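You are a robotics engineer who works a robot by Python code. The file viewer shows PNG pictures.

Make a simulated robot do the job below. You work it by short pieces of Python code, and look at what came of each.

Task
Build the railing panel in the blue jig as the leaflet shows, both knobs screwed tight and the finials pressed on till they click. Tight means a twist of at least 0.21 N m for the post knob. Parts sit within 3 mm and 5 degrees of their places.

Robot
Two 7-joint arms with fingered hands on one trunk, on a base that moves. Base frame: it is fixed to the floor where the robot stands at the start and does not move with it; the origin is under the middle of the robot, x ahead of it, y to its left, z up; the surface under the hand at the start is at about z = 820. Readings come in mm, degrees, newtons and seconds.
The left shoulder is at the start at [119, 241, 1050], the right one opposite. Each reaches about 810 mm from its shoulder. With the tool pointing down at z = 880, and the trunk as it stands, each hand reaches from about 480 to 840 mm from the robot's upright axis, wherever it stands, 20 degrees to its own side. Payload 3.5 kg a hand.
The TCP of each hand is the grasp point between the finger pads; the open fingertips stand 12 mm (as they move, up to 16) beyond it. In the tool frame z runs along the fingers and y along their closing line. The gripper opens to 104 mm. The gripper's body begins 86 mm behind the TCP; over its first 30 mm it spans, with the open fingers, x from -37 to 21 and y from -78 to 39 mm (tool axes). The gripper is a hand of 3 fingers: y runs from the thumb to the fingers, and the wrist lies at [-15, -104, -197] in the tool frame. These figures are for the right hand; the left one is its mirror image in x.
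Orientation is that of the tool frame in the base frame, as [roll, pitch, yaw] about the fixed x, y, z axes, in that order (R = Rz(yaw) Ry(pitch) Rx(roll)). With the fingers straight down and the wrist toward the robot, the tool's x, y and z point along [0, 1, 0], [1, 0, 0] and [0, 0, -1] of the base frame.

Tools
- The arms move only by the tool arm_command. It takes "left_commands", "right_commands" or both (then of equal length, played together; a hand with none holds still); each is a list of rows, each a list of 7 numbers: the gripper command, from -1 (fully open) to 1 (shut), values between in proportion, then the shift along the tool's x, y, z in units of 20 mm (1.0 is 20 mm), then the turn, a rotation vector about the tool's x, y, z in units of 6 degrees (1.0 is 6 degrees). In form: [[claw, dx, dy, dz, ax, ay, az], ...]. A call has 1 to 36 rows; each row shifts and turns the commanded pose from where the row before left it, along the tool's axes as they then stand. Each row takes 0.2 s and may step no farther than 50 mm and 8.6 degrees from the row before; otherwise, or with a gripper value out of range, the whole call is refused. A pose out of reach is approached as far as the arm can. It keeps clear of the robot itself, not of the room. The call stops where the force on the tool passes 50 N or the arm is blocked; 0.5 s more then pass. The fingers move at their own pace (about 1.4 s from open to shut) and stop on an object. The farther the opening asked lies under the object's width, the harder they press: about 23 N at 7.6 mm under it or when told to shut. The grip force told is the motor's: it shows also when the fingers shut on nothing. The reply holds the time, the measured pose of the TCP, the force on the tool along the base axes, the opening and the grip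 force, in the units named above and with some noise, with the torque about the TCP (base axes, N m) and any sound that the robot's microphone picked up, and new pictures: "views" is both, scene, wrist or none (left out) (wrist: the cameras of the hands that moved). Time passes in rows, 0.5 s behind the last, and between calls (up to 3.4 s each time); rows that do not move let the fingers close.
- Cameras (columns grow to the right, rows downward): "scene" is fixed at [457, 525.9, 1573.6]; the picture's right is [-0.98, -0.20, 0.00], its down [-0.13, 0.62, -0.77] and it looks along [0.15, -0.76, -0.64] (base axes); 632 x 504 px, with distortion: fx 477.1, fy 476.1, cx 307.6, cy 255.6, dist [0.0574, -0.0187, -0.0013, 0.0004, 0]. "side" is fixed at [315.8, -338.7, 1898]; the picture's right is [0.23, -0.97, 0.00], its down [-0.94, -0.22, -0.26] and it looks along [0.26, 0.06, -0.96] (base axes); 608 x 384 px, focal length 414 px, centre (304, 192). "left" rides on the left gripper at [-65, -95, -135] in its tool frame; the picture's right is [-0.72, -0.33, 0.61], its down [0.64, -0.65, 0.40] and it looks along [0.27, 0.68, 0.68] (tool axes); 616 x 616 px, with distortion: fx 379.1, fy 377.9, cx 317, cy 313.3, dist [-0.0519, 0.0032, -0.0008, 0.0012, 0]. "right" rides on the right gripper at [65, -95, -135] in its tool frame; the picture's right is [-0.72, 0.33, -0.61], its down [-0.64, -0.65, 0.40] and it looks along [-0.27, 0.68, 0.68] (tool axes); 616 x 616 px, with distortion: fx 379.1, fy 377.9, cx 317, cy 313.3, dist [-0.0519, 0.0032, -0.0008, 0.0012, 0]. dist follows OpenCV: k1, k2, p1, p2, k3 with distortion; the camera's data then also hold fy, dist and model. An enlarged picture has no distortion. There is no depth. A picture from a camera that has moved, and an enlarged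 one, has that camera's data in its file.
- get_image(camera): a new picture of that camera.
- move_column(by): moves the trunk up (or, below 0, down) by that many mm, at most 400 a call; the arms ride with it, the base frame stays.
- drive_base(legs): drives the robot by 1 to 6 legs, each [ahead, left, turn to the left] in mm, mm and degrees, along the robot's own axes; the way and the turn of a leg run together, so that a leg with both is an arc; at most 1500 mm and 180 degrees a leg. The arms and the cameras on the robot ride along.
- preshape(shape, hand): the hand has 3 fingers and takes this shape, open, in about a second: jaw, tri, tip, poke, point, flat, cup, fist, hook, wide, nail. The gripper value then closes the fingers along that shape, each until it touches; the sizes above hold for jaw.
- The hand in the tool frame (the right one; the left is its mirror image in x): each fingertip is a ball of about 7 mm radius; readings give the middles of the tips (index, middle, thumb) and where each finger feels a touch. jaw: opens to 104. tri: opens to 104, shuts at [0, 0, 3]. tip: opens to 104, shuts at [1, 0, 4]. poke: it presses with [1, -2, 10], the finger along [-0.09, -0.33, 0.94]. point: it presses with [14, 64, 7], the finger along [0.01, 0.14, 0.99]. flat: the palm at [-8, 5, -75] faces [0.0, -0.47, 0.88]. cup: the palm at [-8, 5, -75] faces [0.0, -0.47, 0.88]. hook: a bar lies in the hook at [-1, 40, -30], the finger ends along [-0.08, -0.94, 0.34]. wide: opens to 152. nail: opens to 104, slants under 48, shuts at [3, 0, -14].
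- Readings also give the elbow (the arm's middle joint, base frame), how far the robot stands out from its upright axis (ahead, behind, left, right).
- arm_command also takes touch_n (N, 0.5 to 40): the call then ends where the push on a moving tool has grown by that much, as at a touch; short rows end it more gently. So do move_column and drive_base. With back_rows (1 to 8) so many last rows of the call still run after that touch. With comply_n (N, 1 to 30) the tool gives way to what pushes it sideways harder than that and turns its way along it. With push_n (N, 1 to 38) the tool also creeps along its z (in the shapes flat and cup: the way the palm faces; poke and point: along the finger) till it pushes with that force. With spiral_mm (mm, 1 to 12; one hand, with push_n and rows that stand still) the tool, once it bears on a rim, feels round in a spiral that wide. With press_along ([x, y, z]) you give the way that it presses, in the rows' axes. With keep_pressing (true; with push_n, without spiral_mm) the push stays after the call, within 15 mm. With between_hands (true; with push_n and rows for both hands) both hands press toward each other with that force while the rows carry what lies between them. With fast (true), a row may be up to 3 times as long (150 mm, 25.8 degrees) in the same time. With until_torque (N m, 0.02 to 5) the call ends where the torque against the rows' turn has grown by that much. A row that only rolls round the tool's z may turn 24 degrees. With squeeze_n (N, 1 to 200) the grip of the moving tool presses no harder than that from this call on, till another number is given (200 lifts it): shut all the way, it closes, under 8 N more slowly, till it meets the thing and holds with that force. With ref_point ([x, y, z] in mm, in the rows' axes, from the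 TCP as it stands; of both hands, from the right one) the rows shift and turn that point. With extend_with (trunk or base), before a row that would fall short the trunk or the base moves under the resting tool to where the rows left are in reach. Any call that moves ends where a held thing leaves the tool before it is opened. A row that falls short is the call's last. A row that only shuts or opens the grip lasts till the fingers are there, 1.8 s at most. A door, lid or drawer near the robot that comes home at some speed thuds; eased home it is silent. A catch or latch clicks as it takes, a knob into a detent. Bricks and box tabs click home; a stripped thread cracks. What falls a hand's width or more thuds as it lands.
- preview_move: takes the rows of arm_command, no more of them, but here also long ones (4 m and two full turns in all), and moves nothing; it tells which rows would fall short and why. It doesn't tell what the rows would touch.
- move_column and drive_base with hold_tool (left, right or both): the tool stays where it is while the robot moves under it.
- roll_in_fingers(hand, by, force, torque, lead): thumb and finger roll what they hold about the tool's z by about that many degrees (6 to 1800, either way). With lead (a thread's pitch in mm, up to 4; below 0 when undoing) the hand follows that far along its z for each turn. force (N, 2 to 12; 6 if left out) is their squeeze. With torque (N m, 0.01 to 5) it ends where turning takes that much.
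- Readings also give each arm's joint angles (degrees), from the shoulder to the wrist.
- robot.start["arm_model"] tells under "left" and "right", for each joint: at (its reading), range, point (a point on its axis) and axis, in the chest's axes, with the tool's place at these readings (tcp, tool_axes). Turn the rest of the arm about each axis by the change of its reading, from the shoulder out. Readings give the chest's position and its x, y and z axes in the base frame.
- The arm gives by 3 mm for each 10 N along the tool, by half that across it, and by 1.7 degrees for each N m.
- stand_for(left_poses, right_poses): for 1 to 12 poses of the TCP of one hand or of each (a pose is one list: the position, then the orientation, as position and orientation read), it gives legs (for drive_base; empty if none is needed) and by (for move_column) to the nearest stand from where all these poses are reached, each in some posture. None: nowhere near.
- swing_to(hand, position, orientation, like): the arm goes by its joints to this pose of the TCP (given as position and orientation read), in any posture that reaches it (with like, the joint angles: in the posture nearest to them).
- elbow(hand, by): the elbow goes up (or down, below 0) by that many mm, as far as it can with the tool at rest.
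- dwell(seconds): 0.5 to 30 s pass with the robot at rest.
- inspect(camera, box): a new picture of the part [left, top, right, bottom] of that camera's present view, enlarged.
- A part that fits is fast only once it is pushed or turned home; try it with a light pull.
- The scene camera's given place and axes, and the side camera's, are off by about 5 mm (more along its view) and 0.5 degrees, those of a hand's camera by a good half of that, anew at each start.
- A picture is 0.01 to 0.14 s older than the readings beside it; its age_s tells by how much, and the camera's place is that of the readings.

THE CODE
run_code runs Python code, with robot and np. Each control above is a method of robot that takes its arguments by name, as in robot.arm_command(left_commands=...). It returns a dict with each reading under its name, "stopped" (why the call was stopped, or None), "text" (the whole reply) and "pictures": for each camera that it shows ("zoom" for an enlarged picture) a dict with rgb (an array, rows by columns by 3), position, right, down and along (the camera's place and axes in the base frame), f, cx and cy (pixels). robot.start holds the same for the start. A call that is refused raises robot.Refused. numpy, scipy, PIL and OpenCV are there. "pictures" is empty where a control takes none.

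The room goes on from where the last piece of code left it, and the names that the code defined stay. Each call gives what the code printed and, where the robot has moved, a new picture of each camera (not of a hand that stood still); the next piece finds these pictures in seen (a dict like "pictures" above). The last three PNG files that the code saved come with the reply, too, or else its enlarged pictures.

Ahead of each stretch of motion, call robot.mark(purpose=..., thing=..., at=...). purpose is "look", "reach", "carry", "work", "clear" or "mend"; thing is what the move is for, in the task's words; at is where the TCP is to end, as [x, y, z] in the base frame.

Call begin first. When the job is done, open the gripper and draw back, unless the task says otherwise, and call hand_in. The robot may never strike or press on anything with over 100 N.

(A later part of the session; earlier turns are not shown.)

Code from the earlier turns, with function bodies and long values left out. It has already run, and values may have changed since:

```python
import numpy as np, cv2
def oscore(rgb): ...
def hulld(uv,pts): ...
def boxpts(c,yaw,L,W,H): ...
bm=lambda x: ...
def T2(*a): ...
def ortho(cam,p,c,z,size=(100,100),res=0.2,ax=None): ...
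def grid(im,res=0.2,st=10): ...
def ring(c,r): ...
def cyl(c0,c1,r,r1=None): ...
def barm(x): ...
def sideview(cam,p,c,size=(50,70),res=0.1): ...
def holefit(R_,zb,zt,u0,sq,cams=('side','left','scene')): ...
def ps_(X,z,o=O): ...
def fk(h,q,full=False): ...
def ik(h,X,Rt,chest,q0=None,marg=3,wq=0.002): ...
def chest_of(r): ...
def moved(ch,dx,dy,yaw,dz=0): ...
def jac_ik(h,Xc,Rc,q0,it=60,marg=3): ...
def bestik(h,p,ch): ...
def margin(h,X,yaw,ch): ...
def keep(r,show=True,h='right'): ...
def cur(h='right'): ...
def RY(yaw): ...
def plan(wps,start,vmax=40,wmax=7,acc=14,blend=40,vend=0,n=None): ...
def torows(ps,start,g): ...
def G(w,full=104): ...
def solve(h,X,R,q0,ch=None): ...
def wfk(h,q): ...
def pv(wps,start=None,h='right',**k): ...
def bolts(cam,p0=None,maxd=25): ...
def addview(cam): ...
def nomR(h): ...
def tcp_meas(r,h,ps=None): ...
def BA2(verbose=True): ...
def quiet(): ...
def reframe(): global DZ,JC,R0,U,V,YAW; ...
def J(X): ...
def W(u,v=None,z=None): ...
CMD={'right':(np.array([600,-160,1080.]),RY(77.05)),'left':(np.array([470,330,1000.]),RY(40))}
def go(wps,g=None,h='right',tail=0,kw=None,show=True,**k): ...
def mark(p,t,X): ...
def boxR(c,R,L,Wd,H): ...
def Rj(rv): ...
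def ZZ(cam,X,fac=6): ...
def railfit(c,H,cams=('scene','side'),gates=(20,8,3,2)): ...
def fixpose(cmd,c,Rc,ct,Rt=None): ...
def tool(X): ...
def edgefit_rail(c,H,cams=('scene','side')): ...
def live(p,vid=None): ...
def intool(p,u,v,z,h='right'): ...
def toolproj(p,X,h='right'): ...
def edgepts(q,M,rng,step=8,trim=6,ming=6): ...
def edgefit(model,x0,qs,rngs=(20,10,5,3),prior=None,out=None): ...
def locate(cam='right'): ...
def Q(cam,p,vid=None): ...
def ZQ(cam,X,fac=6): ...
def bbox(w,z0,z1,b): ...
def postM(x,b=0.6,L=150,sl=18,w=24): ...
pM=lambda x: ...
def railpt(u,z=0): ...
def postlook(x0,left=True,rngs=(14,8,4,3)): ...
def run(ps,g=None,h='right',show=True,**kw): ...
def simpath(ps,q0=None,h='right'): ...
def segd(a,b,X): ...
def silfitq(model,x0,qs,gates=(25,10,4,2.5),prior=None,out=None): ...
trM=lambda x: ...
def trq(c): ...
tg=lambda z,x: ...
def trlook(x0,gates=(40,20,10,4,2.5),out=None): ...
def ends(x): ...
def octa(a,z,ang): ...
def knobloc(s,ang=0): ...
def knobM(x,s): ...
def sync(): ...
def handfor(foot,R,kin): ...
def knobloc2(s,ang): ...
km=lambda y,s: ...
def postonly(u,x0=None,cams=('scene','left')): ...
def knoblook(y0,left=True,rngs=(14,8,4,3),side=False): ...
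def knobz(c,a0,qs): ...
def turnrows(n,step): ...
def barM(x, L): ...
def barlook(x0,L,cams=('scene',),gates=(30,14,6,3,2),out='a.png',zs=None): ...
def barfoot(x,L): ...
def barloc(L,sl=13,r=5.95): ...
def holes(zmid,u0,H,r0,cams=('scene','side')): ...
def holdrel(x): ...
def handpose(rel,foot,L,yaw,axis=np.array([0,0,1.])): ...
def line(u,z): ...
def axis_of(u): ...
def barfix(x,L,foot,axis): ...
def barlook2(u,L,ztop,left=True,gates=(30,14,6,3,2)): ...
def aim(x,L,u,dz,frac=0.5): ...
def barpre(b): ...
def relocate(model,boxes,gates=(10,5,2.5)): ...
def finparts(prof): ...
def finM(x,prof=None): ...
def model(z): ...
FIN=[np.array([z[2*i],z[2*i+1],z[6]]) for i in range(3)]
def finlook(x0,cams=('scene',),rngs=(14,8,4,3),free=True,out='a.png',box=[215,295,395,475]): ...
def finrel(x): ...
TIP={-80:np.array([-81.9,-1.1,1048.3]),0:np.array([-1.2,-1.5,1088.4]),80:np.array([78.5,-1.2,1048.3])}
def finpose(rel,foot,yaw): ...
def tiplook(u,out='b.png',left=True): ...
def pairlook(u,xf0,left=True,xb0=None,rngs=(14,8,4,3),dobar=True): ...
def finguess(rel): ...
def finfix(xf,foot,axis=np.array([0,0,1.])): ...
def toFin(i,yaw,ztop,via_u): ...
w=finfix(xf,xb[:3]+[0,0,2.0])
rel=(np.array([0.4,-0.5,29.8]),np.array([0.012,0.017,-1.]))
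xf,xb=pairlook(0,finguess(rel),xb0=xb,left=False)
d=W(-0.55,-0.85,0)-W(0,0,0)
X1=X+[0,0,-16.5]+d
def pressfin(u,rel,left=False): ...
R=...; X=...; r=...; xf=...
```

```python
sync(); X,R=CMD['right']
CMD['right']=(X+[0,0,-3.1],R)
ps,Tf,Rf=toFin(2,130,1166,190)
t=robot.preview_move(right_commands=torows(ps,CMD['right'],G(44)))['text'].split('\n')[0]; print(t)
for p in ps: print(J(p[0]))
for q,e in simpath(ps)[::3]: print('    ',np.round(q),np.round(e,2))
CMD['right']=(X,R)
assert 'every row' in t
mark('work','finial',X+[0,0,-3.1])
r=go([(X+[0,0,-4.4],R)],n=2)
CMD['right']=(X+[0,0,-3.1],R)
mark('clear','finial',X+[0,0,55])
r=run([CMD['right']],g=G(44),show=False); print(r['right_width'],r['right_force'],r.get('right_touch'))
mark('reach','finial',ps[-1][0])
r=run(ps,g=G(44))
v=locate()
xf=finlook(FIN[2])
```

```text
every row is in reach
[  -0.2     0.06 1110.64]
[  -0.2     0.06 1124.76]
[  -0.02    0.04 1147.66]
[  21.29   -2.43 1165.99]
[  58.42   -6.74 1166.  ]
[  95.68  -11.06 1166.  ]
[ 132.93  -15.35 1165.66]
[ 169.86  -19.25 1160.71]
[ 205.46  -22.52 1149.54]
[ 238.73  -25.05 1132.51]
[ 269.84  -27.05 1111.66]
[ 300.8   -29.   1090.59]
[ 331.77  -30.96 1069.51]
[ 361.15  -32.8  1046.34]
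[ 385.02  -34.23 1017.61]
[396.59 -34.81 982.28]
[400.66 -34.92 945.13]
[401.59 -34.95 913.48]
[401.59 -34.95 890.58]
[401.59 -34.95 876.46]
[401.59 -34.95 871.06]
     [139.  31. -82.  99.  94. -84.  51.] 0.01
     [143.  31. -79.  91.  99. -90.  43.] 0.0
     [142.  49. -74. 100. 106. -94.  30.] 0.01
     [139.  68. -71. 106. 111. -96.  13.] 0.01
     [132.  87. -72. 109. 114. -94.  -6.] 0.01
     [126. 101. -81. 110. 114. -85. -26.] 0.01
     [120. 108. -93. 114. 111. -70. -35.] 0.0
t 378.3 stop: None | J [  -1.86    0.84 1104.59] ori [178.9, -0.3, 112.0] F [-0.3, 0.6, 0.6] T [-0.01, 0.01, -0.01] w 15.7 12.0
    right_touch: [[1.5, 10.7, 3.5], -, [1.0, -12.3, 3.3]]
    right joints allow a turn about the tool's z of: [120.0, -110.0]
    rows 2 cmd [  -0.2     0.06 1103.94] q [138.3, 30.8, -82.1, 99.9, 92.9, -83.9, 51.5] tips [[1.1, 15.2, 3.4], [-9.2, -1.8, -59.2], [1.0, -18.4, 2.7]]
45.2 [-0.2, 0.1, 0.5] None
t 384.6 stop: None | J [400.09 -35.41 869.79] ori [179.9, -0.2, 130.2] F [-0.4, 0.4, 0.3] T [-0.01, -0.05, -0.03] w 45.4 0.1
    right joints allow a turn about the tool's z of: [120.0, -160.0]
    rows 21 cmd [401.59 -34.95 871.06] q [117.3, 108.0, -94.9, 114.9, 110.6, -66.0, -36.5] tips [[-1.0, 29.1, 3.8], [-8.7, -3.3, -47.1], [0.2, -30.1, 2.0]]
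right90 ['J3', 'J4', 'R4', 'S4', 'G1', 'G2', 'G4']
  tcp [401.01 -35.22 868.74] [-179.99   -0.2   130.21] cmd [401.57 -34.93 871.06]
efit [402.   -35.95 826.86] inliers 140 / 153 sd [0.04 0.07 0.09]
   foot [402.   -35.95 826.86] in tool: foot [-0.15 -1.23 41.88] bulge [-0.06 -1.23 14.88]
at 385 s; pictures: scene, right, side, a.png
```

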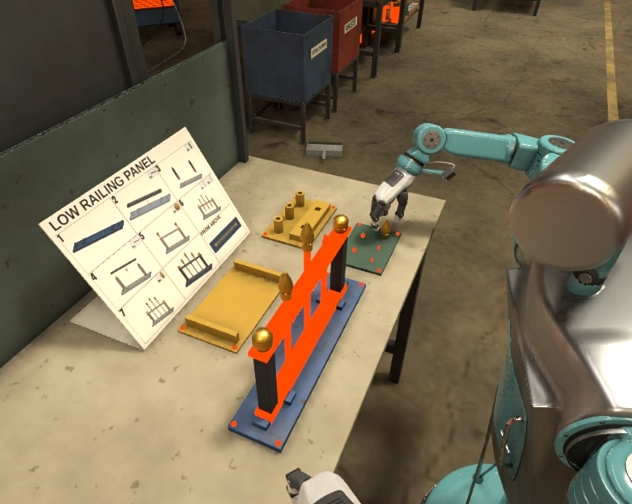

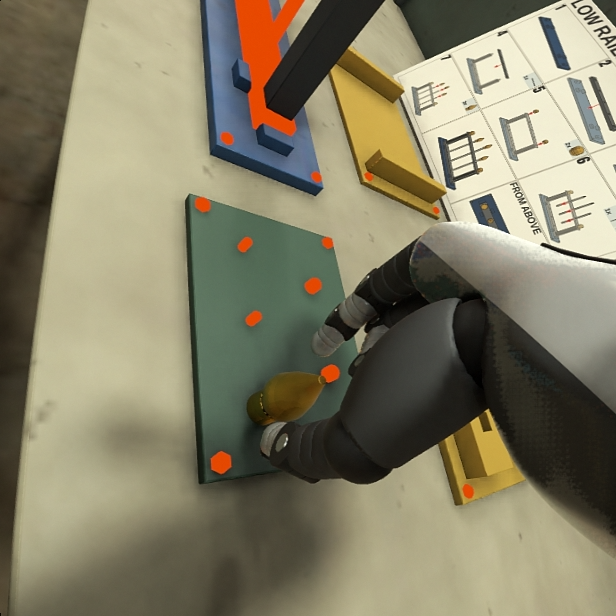

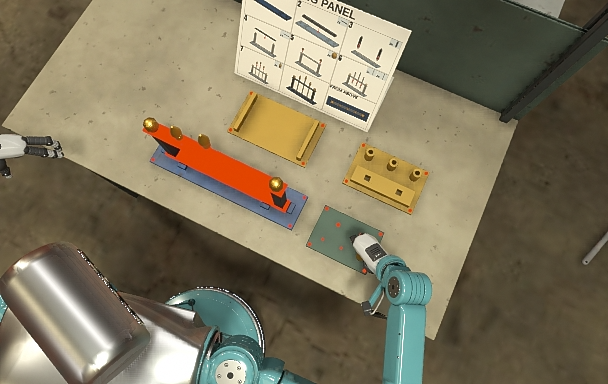

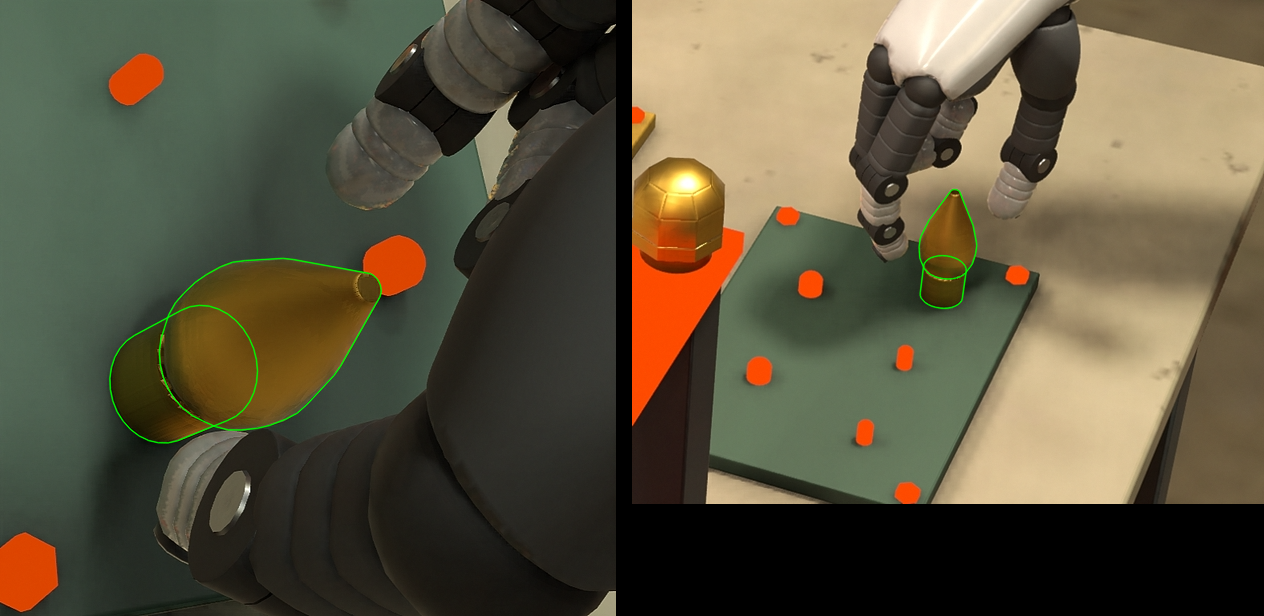

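```python
sync(); X,R=CMD['right']
Tf=W(xf[0],xf[1],xf[2]+30.5)-Rf@np.array([0.5,-0.7,0])
mark('reach','finial',Tf)
ps=plan([(Tf+[0,0,5],Rf),(Tf,Rf)],CMD['right'],vmax=6,acc=5,blend=3)
r=run(ps+[ps[-1]],g=[G(44)]*len(ps)+[1.0],squeeze_n=9)
v=locate()
xf2=finlook(list(xf)+[0,0])
sync(); X,R=CMD['right']
rel=finrel(xf2); t_=TIP[80]
wps=[(X+[0,0,110],R),finpose(rel,[330,-32,1060],124),finpose(rel,[170,-12,1092],115),finpose(rel,[t_[0],t_[1],1092],112),finpose(rel,[t_[0],t_[1],t_[2]+6.5],112)]
ps=plan(wps,CMD['right'],vmax=34,blend=[45,80,40,24],acc=7)
for p in ps: print(J(p[0]+p[1]@rel[0]))
t=robot.preview_move(right_commands=torows(ps,CMD['right'],1))['text'].split('\n')[0]; print(t)
```

```text
t 387.7 stop: None | J [400.55 -35.69 857.79] ori [-180.0, -0.2, 130.2] F [-0.1, -0.2, 0.1] T [0.01, -0.01, 0.01] w 21.4 8.8
    right_touch: [[1.0, 9.7, 3.3], -, [1.1, -12.6, 4.3]]
    right joints allow a turn about the tool's z of: [170.0, -160.0]
    rows 4 cmd [401.75 -35.13 857.36] q [116.4, 108.3, -96.4, 115.0, 110.3, -63.9, -37.5] tips [[1.1, 15.6, 4.1], [-8.2, -2.3, -53.1], [-0.3, -18.5, 3.0]]
right91 ['J3', 'J4', 'R4', 'S4', 'G1', 'G2', 'G4']
  tcp [401.42 -35.72 856.84] [-179.94   -0.21  130.2 ] cmd [401.74 -35.13 857.35]
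efit [402.04 -36.05 827.22   1.48   1.72] inliers 120 / 137 sd [0.09 0.1  0.1  0.13 0.12]
   foot [402.04 -36.05 827.22] in tool: foot [-0.22 -0.67 29.63] bulge [-0.05 -1.76  2.65]
[402.04 -36.05 831.39]
[402.04 -36.05 841.94]
[402.04 -36.05 858.9 ]
[402.04 -36.05 882.26]
[400.91 -35.98 911.97]
[393.96 -35.59 943.66]
[380.84 -34.85 973.28]
[ 364.42  -33.92 1001.22]
[ 344.87  -32.47 1026.98]
[ 320.32  -30.15 1047.96]
[ 291.99  -27.06 1063.42]
[ 261.33  -23.41 1073.52]
[ 229.7   -19.47 1080.06]
[ 197.98  -15.51 1086.24]
[ 165.95  -11.58 1090.41]
[ 133.68   -7.71 1091.98]
[ 104.11   -4.22 1092.  ]
[  82.52   -1.68 1085.52]
[  78.5    -1.2  1069.52]
[  78.5    -1.2  1058.97]
[  78.5   -1.2 1054.8]
every row is in reach
at 388 s; pictures: scene, right, side, a.png
```

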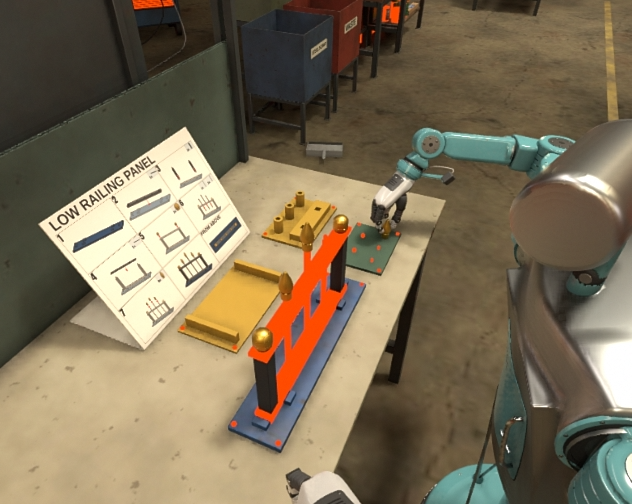

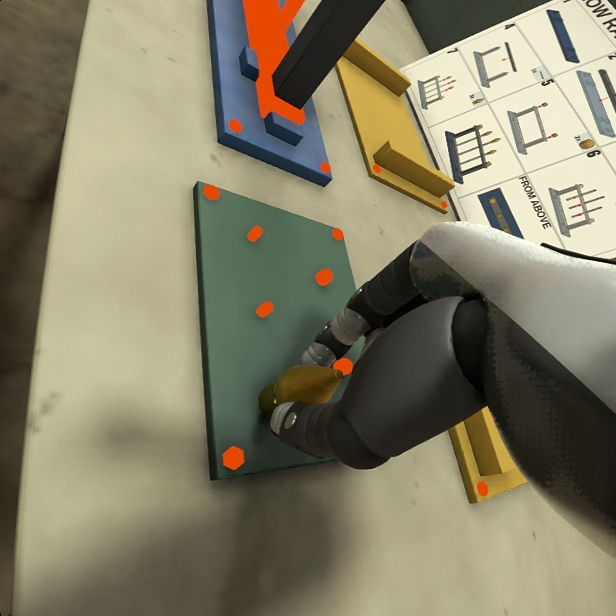

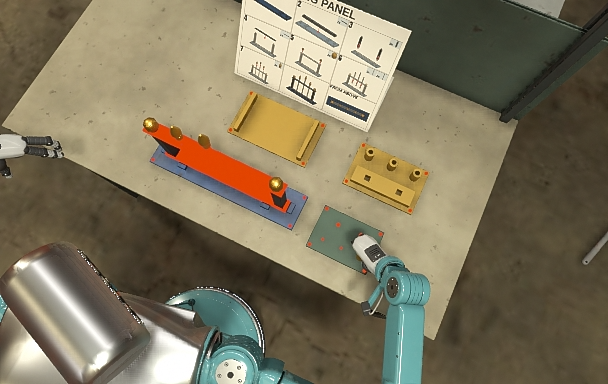

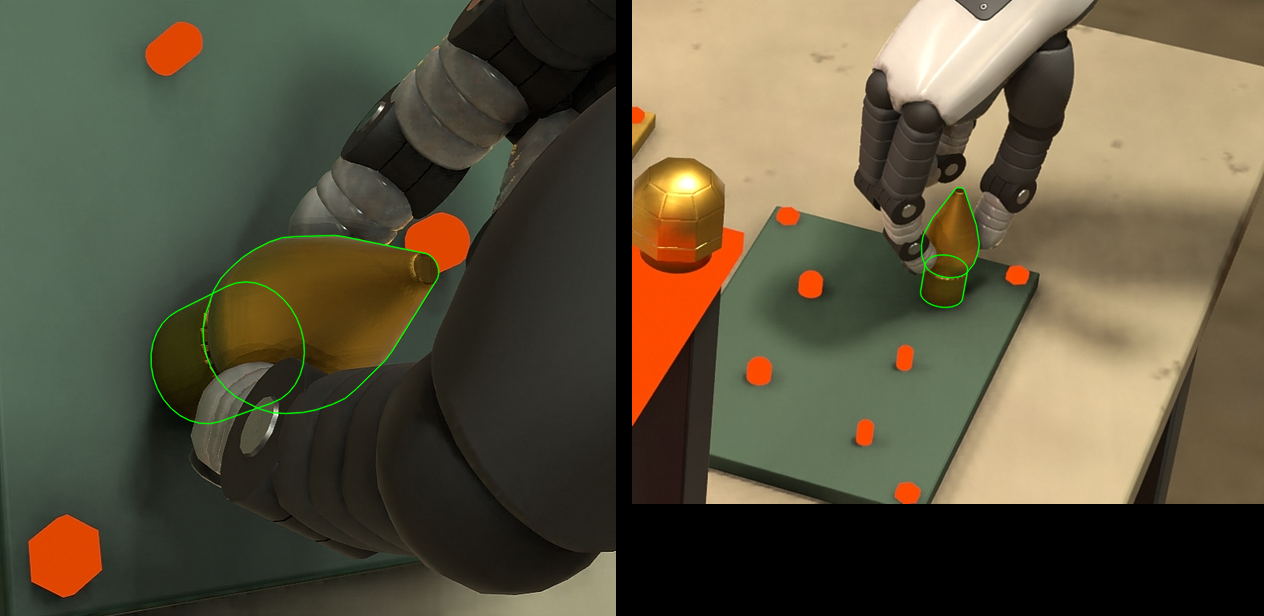

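```python
mark('carry','finial',ps[-1][0])
r=run(ps)
v=locate()
xf,xb=pairlook(80,finguess(rel),left=False)
```

```text
t 392.4 stop: None | J [  76.68    1.81 1084.18] ori [-178.1, -0.1, 111.7] F [0.9, 0.4, -1.1] T [0.01, 0.02, 0.0] w 19.7 8.9
    right_touch: [[0.3, 9.7, 4.1], -, [0.8, -12.5, 3.5]]
    right joints allow a turn about the tool's z of: [130.0, -110.0]
    rows 21 cmd [  77.41    0.31 1084.37] q [133.4, 43.6, -77.4, 107.6, 94.3, -88.5, 45.9] tips [[0.2, 14.3, 4.0], [-8.2, -3.7, -58.6], [-0.3, -18.5, 3.0]]
right92 ['J2', 'R2', 'R4', 'S1', 'S2']
  tcp [  77.52    1.39 1084.51] [-178.01   -0.09  111.73] cmd [  77.4     0.32 1084.35]
sfit [  79.25   -0.43 1047.81    0.03   -0.13] rms 0.46 [33, 35, 103] sd [0.04 0.1  0.18 0.15 0.02]
efit [  78.21    1.05 1053.42    0.32    1.31] inliers 128 / 162 sd [0.04 0.07 0.08 0.1  0.07]
   foot in tool [-0.43  0.41 31.09] bulge [-0.81 -1.01  4.13]
   foot - tip [-1.04  1.49  5.61]
at 392 s; pictures: scene, right, side, b.png, a.png
```

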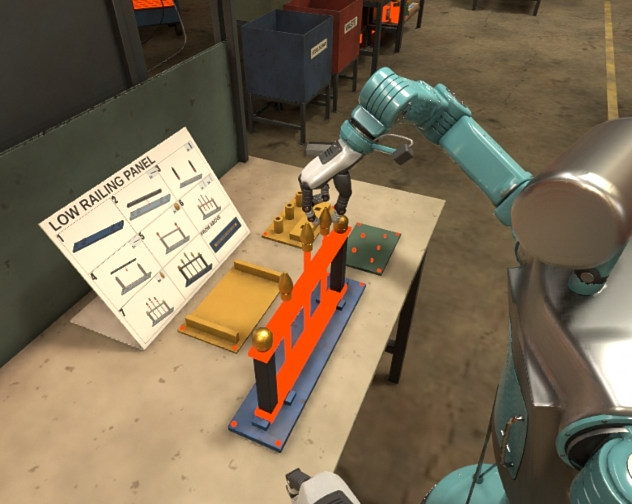

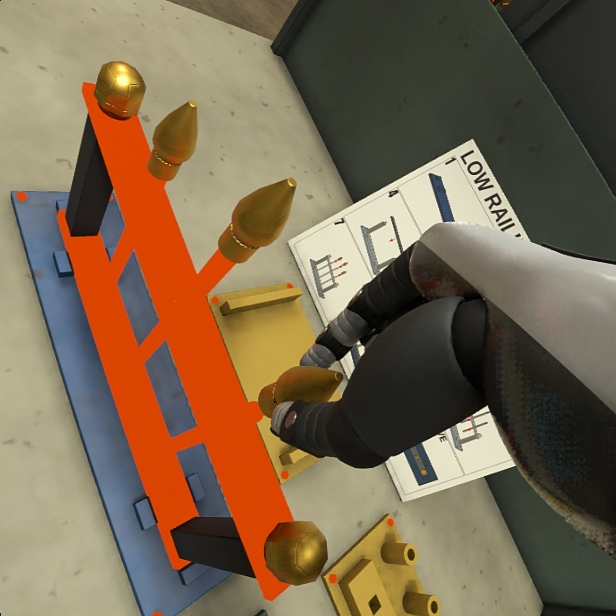

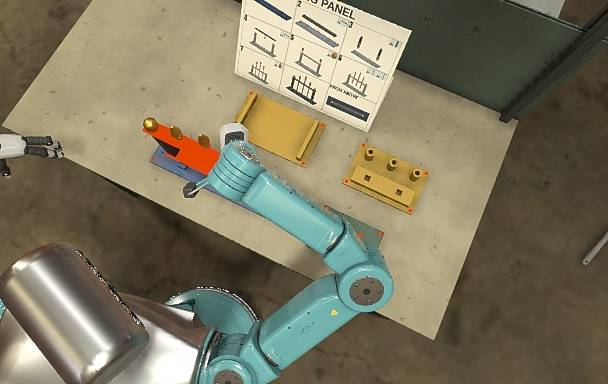

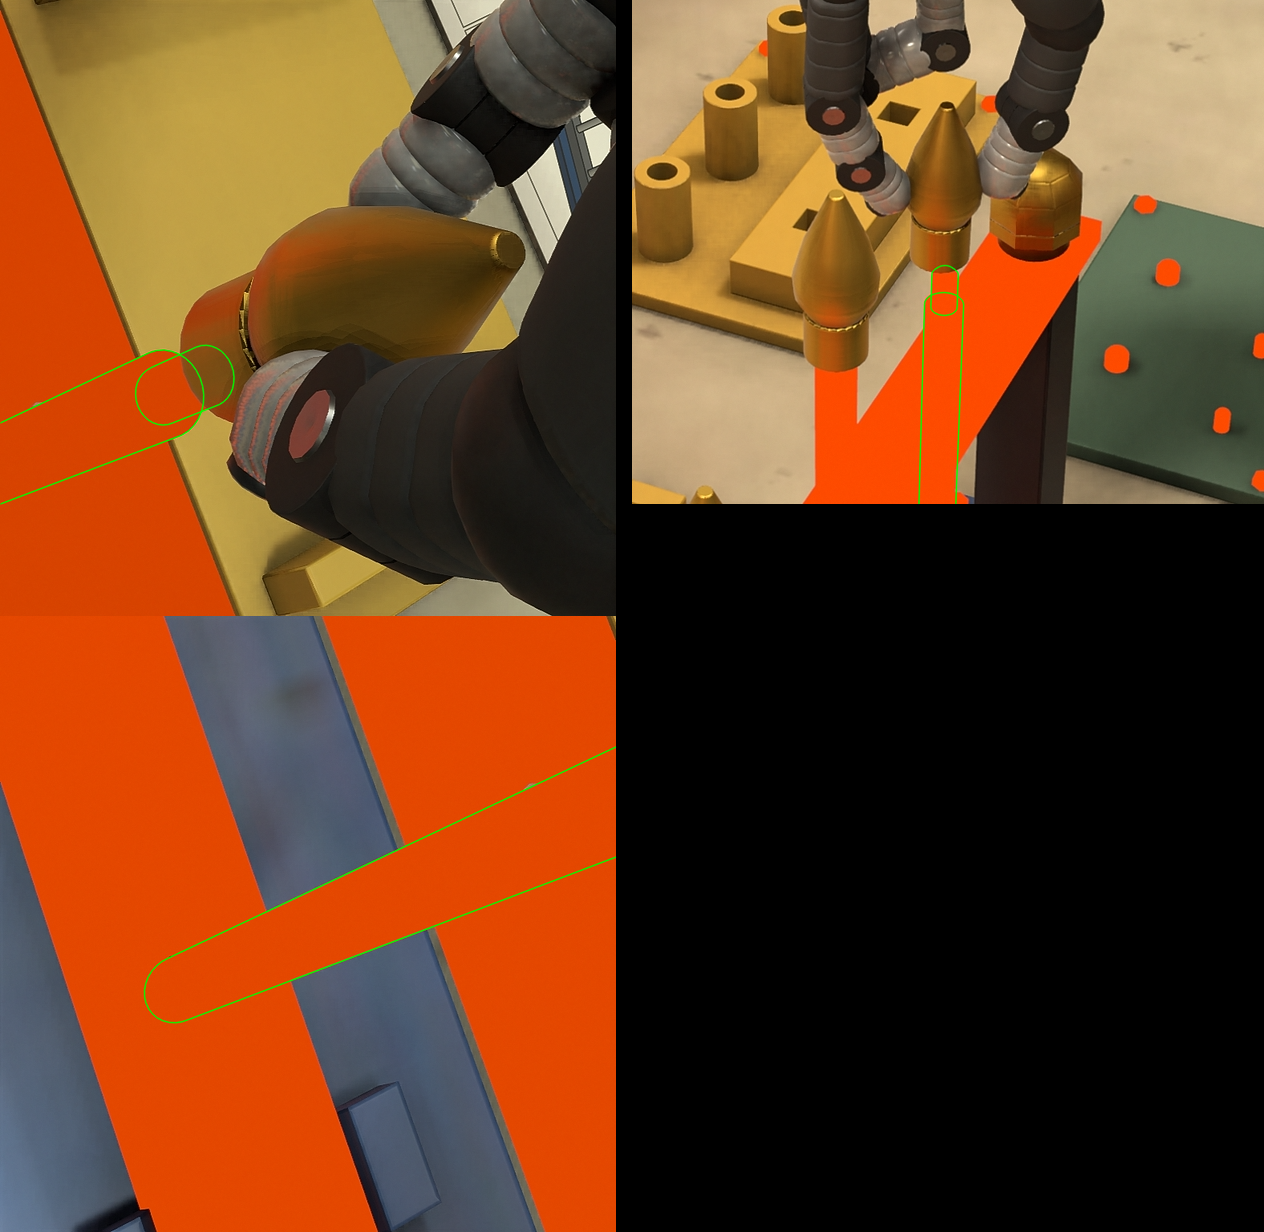

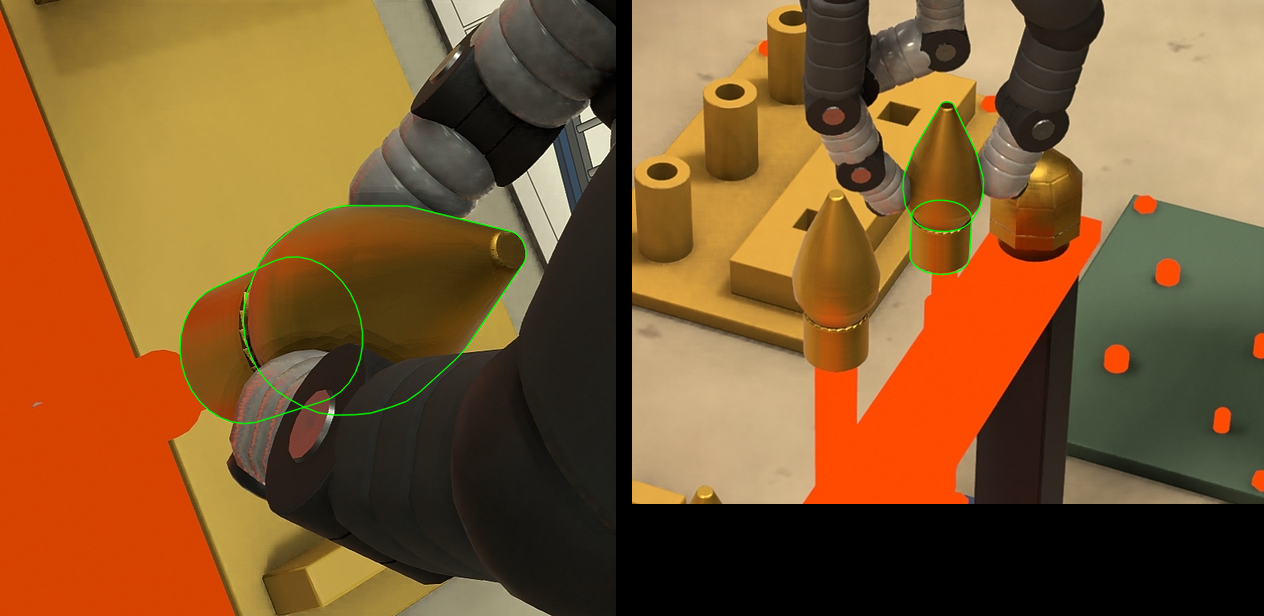

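```python
sync(); X,R=CMD['right']
TIP[80]=xb[:3].copy(); rel=finrel(xf)
w=finfix(xf,xb[:3]+[0,0,2.0])
mark('carry','finial',w[0])
r=go([w],n=2)
v=locate()
xf,xb=pairlook(80,finguess(rel),xb0=xb,left=False)
```

```text
t 393.3 stop: None | J [  77.48    0.98 1080.86] ori [-176.8, 1.0, 111.6] F [-0.4, 0.0, -1.5] T [0.01, -0.02, 0.01] w 19.7 8.3
    right_touch: [[-0.2, 10.1, 4.3], -, [0.7, -12.7, 4.1]]
    right joints allow a turn about the tool's z of: [130.0, -110.0]
    rows 2 cmd [  77.85    0.08 1080.87] q [133.8, 43.1, -78.9, 107.8, 94.3, -88.7, 46.0] tips [[0.2, 14.3, 4.0], [-8.2, -3.7, -58.6], [-0.3, -18.5, 3.0]]
right93 ['J2', 'J4', 'R2', 'R4', 'S1', 'S2']
  tcp [  78.03   -0.12 1081.49] [-176.86    1.01  111.72] cmd [  77.84    0.08 1080.88]
sfit [  78.9    -0.55 1048.53    0.06   -0.2 ] rms 0.44 [26, 32, 106] sd [0.04 0.11 0.29 0.13 0.02]
efit [  79.56   -0.96 1050.9     0.19   -0.26] inliers 126 / 158 sd [0.04 0.07 0.08 0.09 0.07]
   foot in tool [-0.24  0.12 30.63] bulge [-0.56 -1.37  3.68]
   foot - tip [ 0.66 -0.41  2.37]
at 393 s; pictures: scene, right, side, b.png, a.png
```

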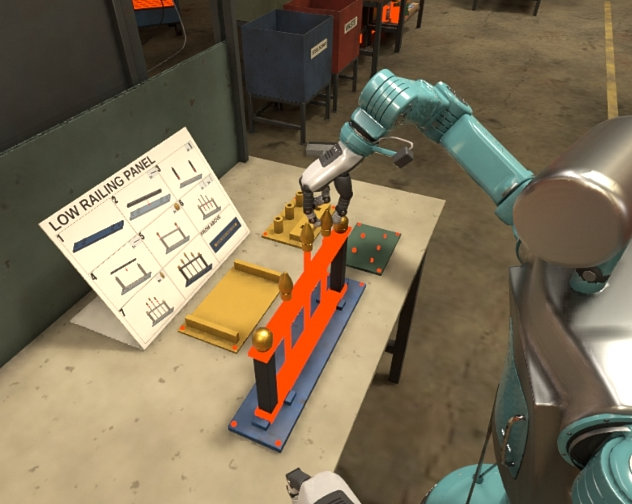

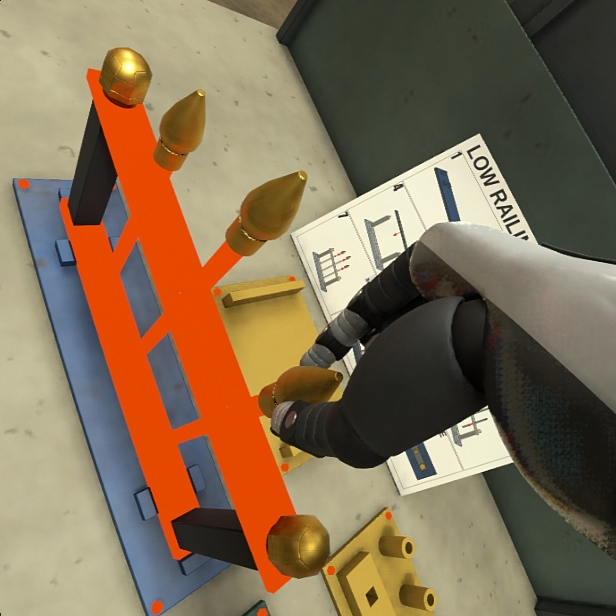

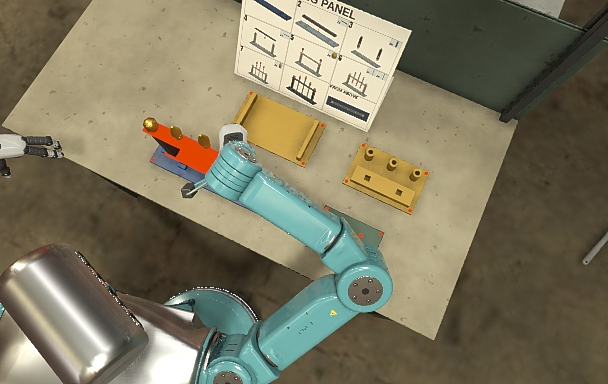

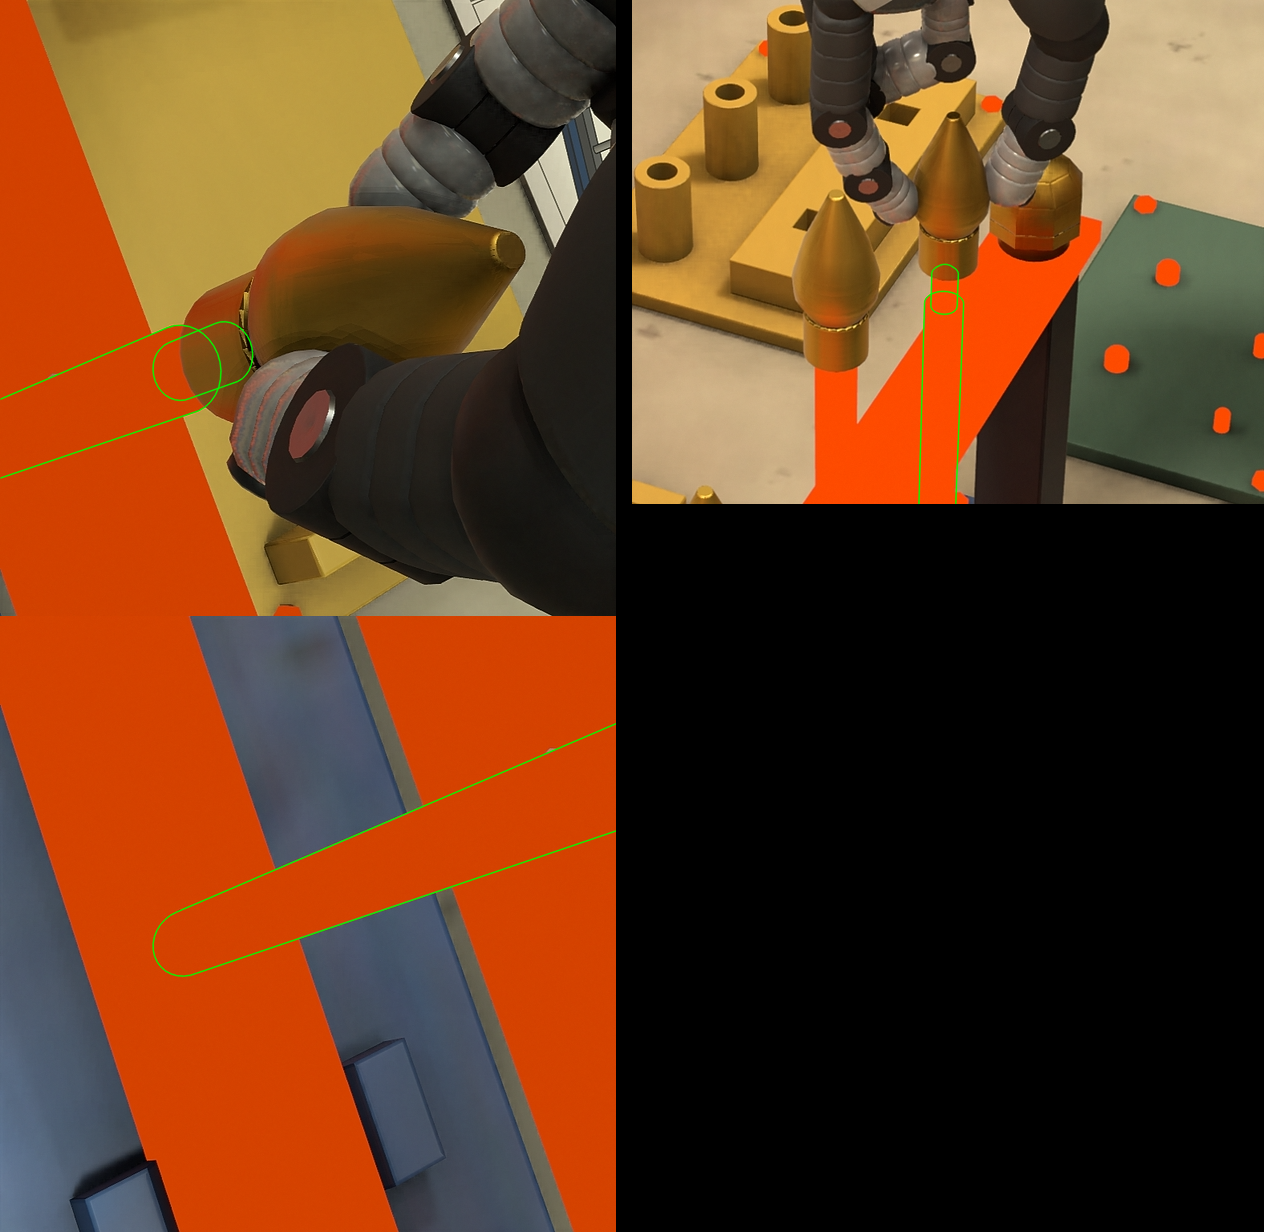

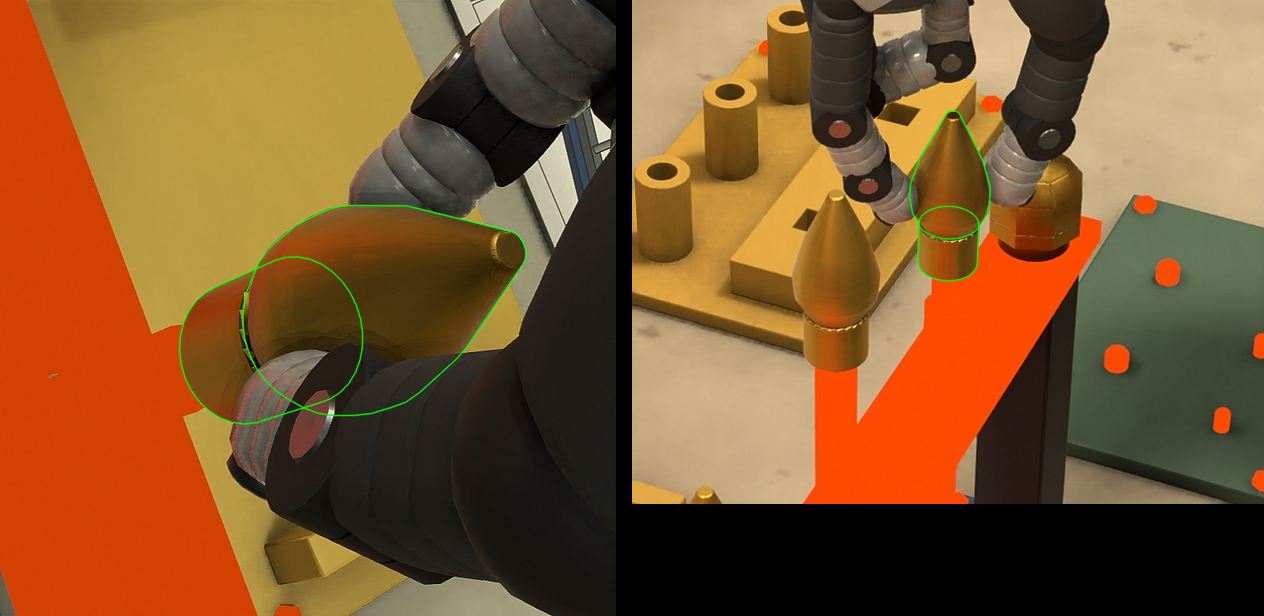

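```python
sync(); X,R=CMD['right']; rel=finrel(xf)
d=W(-0.5,0.3,0)-W(0,0,0)
X1=X+[0,0,-16.8]+d
mark('work','finial',X1)
r=go([(X+[0,0,-1.5]+d,R),(X1,R)],vmax=2.2,acc=2,blend=1,kw=dict(touch_n=4))
v=locate()
xf,_=pairlook(80,finguess(rel),dobar=False,left=False)
```

```text
t 395.9 stop: stopped in row 9 (right hand): the force on the tool changed by as much as was asked; the commanded pose now lies on the row's line, as far along as the tool got | J [  76.48    1.26 1067.26] ori [-176.9, 0.9, 111.7] F [-0.5, 0.9, 0.7] T [-0.04, 0.02, -0.01] w 19.7 9.4
    right_touch: [[0.0, 9.6, 4.5], -, [0.9, -12.3, 3.3]]
    right joints allow a turn about the tool's z of: [130.0, -120.0]
    stopped in row 9 (right hand): the force on the tool changed by as much as was asked; the commanded pose now lies on the row's line, as far along as the tool got
    rows 9 cmd [  76.48    1.26 1067.26] q [132.3, 43.7, -79.2, 109.8, 92.9, -87.6, 47.0] tips [[0.2, 14.3, 4.0], [-8.2, -3.7, -58.6], [-0.3, -18.5, 3.0]]
right94 ['J2', 'S1']
  tcp [  77.23    0.4  1067.12] [-176.92    0.92  111.73] cmd [  76.49    1.26 1067.28]
efit [  78.76   -0.24 1036.65    0.3    -0.23] inliers 129 / 160 sd [0.04 0.07 0.09 0.1  0.07]
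   foot in tool [-0.4   0.25 30.52] bulge [-0.66 -1.26  3.56]
at 396 s; pictures: scene, right, side, a.png
```

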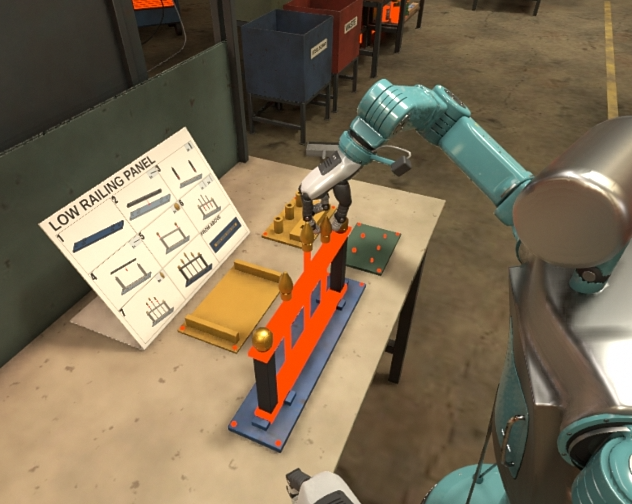

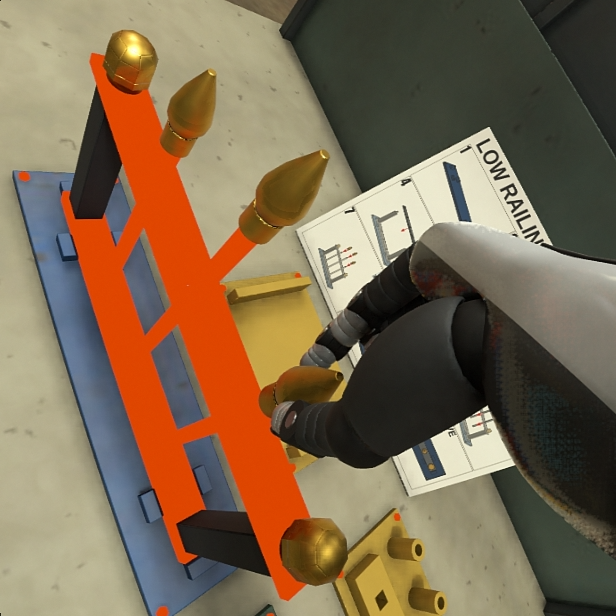

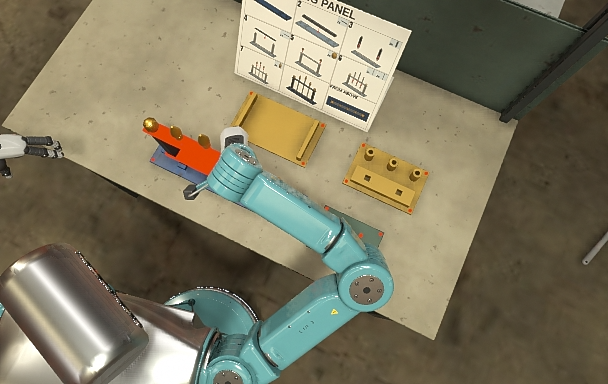

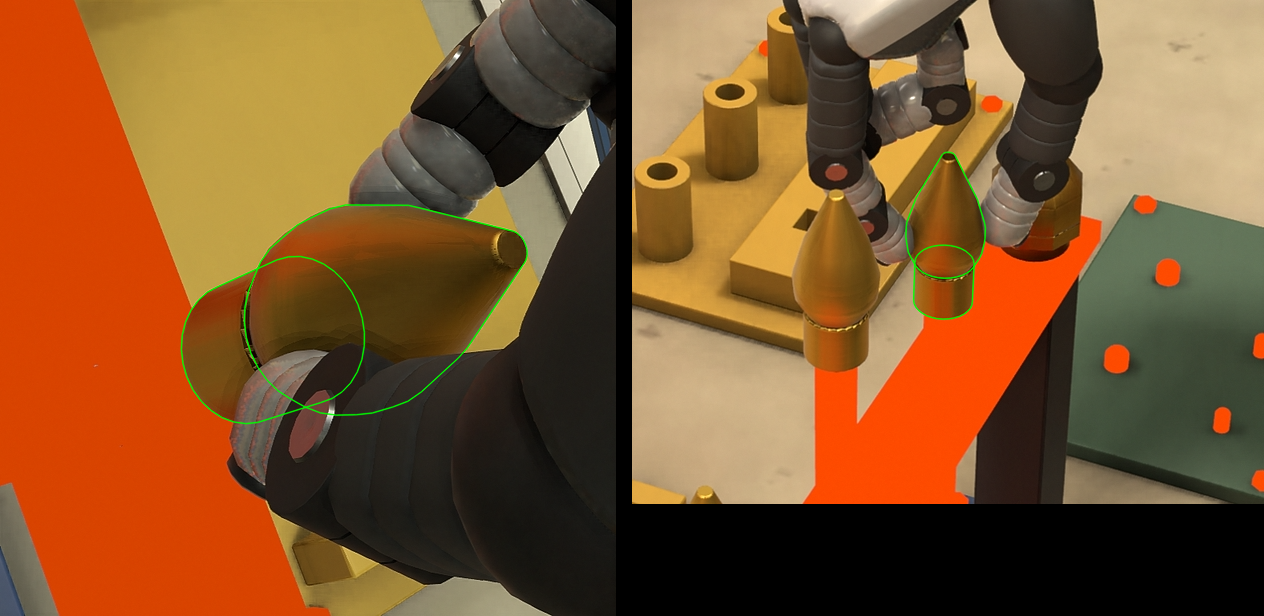

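```python
r,xf=pressfin(80,rel)
if 'snap' in r['text'] or 'click' in r['text']:
    sync(); X,R=CMD['right']
    mark('work','finial',X+[0,0,5])
    ps=plan([(X+[0,0,13.0],R)],CMD['right'],n=5)
    r=run(ps+[ps[-1]]*3,touch_n=26,squeeze_n=12)
    v=locate()
    xf,_=pairlook(80,finguess(rel),dobar=False,left=False)
```

```text
t 397.8 stop: None | J [  76.56    1.38 1065.08] ori [-177.4, 0.9, 111.7] F [-1.3, -0.3, 14.1] T [0.02, 0.02, 0.02] w 19.7 16.2
    left_mean force: [-0.11, 0.02, 0.01]
    right_mean force: [-0.69, 0.02, 10.96]
    right_touch: [[0.4, 9.4, 4.4], -, [0.9, -12.8, 3.0]]
    right joints allow a turn about the tool's z of: [140.0, -120.0]
    heard: snap
right95 ['J2', 'S1']
  tcp [  77.54    0.35 1064.72] [-177.39    0.92  111.76] cmd [  77.24    0.4  1067.14]
efit [  78.73   -0.01 1035.61   -0.13   -0.32] inliers 121 / 161 sd [0.04 0.08 0.1  0.13 0.07]
   foot in tool [-0.3   0.35 29.13] bulge [-0.64 -0.74  2.16]
t 399.6 stop: None | J [  76.96    1.47 1069.9 ] ori [-176.8, 0.9, 111.6] F [0.2, -0.4, -2.3] T [-0.01, 0.0, -0.03] w 17.2 11.4
    left_mean force: [0.05, -0.12, -0.08]
    right_mean force: [0.28, 0.04, -2.98]
    right_touch: [[0.6, 10.3, 3.6], -, [2.1, -12.9, 4.0]]
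    right joints allow a turn about the tool's z of: [130.0, -120.0]
    rows 8 cmd [  77.54    0.35 1077.72] q [132.1, 43.6, -78.6, 109.4, 93.0, -88.1, 46.8] tips [[-0.3, 15.9, 3.9], [-8.0, -1.5, -58.8], [1.3, -18.0, 2.7]]
right96 ['J2', 'S1', 'S2']
  tcp [  77.25    0.05 1069.27] [-176.93    0.91  111.69] cmd [  77.53    0.34 1077.7 ]
efit [  78.23   -0.69 1038.44    0.1    -0.07] inliers 110 / 156 sd [0.05 0.07 0.09 0.1  0.07]
   foot in tool [ 0.1   0.48 30.85] bulge [-0.27 -0.98  3.89]
at 400 s; pictures: scene, side, a.png
```

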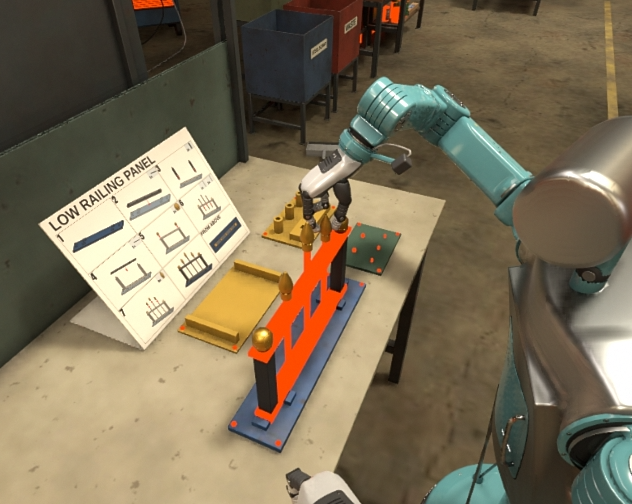

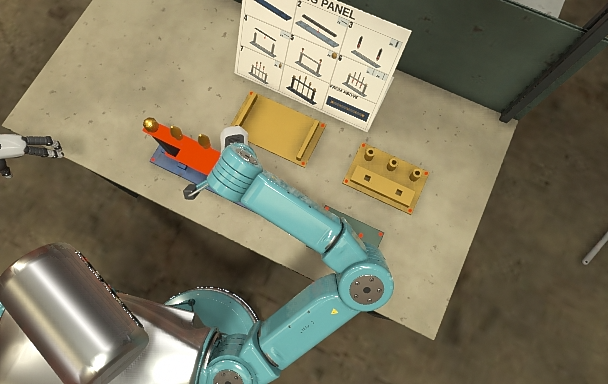

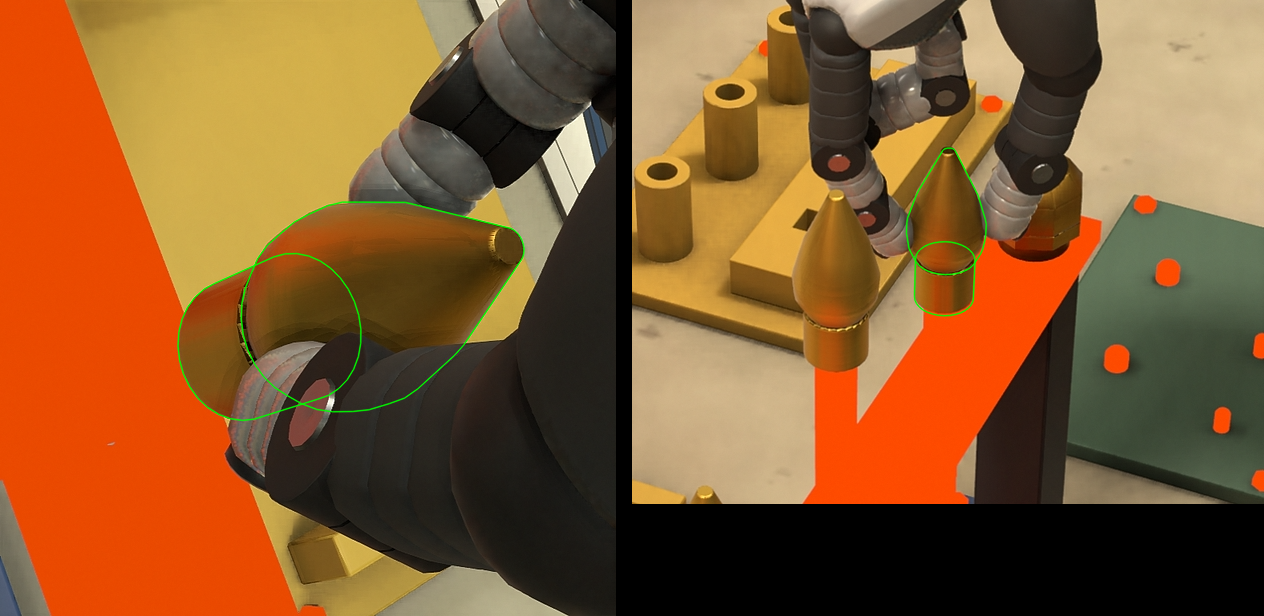

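```python
sync(); X,R=CMD['right']
CMD['right']=(X+[0,0,-3.2],R)
end=(W(265,-55,1180),RY(120))
ps=plan([(X+[0,0,72],R),end],CMD['right'],vmax=32,blend=28,acc=8)
gs=[G(44)]*4+[-1.0]*(len(ps)-4)
t=robot.preview_move(right_commands=torows(ps,CMD['right'],gs))['text'].split('\n')[0]; print(t)
for p in ps: print(J(p[0]))
CMD['right']=(X,R)
assert 'every row' in t
mark('work','finial',X+[0,0,-3.2])
r=go([(X+[0,0,-4.6],R)],n=2)
CMD['right']=(X+[0,0,-3.2],R)
mark('clear','finial',end[0])
r=run([CMD['right']],g=G(44),show=False); print(r['right_width'],r['right_force'],r.get('right_touch'))
r=run(ps,g=gs)
v=locate(); locate('left')
```

```text
every row is in reach
[  77.25    0.05 1070.45]
[  77.25    0.05 1081.74]
[  77.25    0.05 1099.93]
[  78.65   -0.36 1124.9 ]
[  97.74   -5.96 1145.08]
[ 125.63  -14.14 1151.25]
[ 153.62  -22.34 1157.02]
[ 181.61  -30.55 1162.8 ]
[ 209.5   -38.73 1168.55]
[ 233.12  -45.65 1173.42]
[ 250.25  -50.67 1176.96]
[ 260.87  -53.79 1179.15]
[ 265.  -55. 1180.]
t 400.4 stop: None | J [  75.21    1.89 1066.18] ori [-177.1, 0.7, 111.6] F [-0.5, -0.3, 0.4] T [-0.01, 0.02, 0.01] w 17.2 11.5
    right_touch: [[-0.2, 11.2, 3.8], -, [0.6, -13.0, 3.7]]
    right joints allow a turn about the tool's z of: [130.0, -120.0]
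    rows 2 cmd [  77.25    0.05 1064.67] q [131.7, 43.8, -78.7, 109.9, 92.6, -87.8, 47.1] tips [[-0.3, 15.9, 3.9], [-8.0, -1.5, -58.8], [1.3, -18.0, 2.7]]
42.4 [0.4, 0.5, 0.3] None
t 405.1 stop: None | J [ 264.82  -54.17 1180.58] ori [180.0, -0.2, 119.8] F [0.7, -0.2, 0.6] T [0.0, 0.0, 0.0] w 98.2 0.1
    right joints allow a turn about the tool's z of: [50.0, -70.0]
    rows 13 cmd [ 265.  -55. 1180.] q [142.5, 66.4, -64.7, 101.6, 112.1, -106.2, 18.2] tips [[0.0, 58.5, 2.2], [-9.3, -4.6, -47.7], [0.2, -60.6, 0.8]]
right97 ['J1', 'J2', 'J3', 'J4', 'R4', 'S2', 'S4', 'G1', 'G2', 'G3']
  tcp [ 265.43  -54.19 1179.22] [-179.95   -0.08  119.89] cmd [ 265.    -55.01 1180.  ]
left98 ['J1', 'J2']
  tcp [-365.27 -191.93  997.58] [-179.96    0.01   39.99] cmd [-365.66 -192.73  998.78]
at 405 s; pictures: scene, right, side, 1601_zoom.png, 1602_zoom.png, 1603_zoom.png
```

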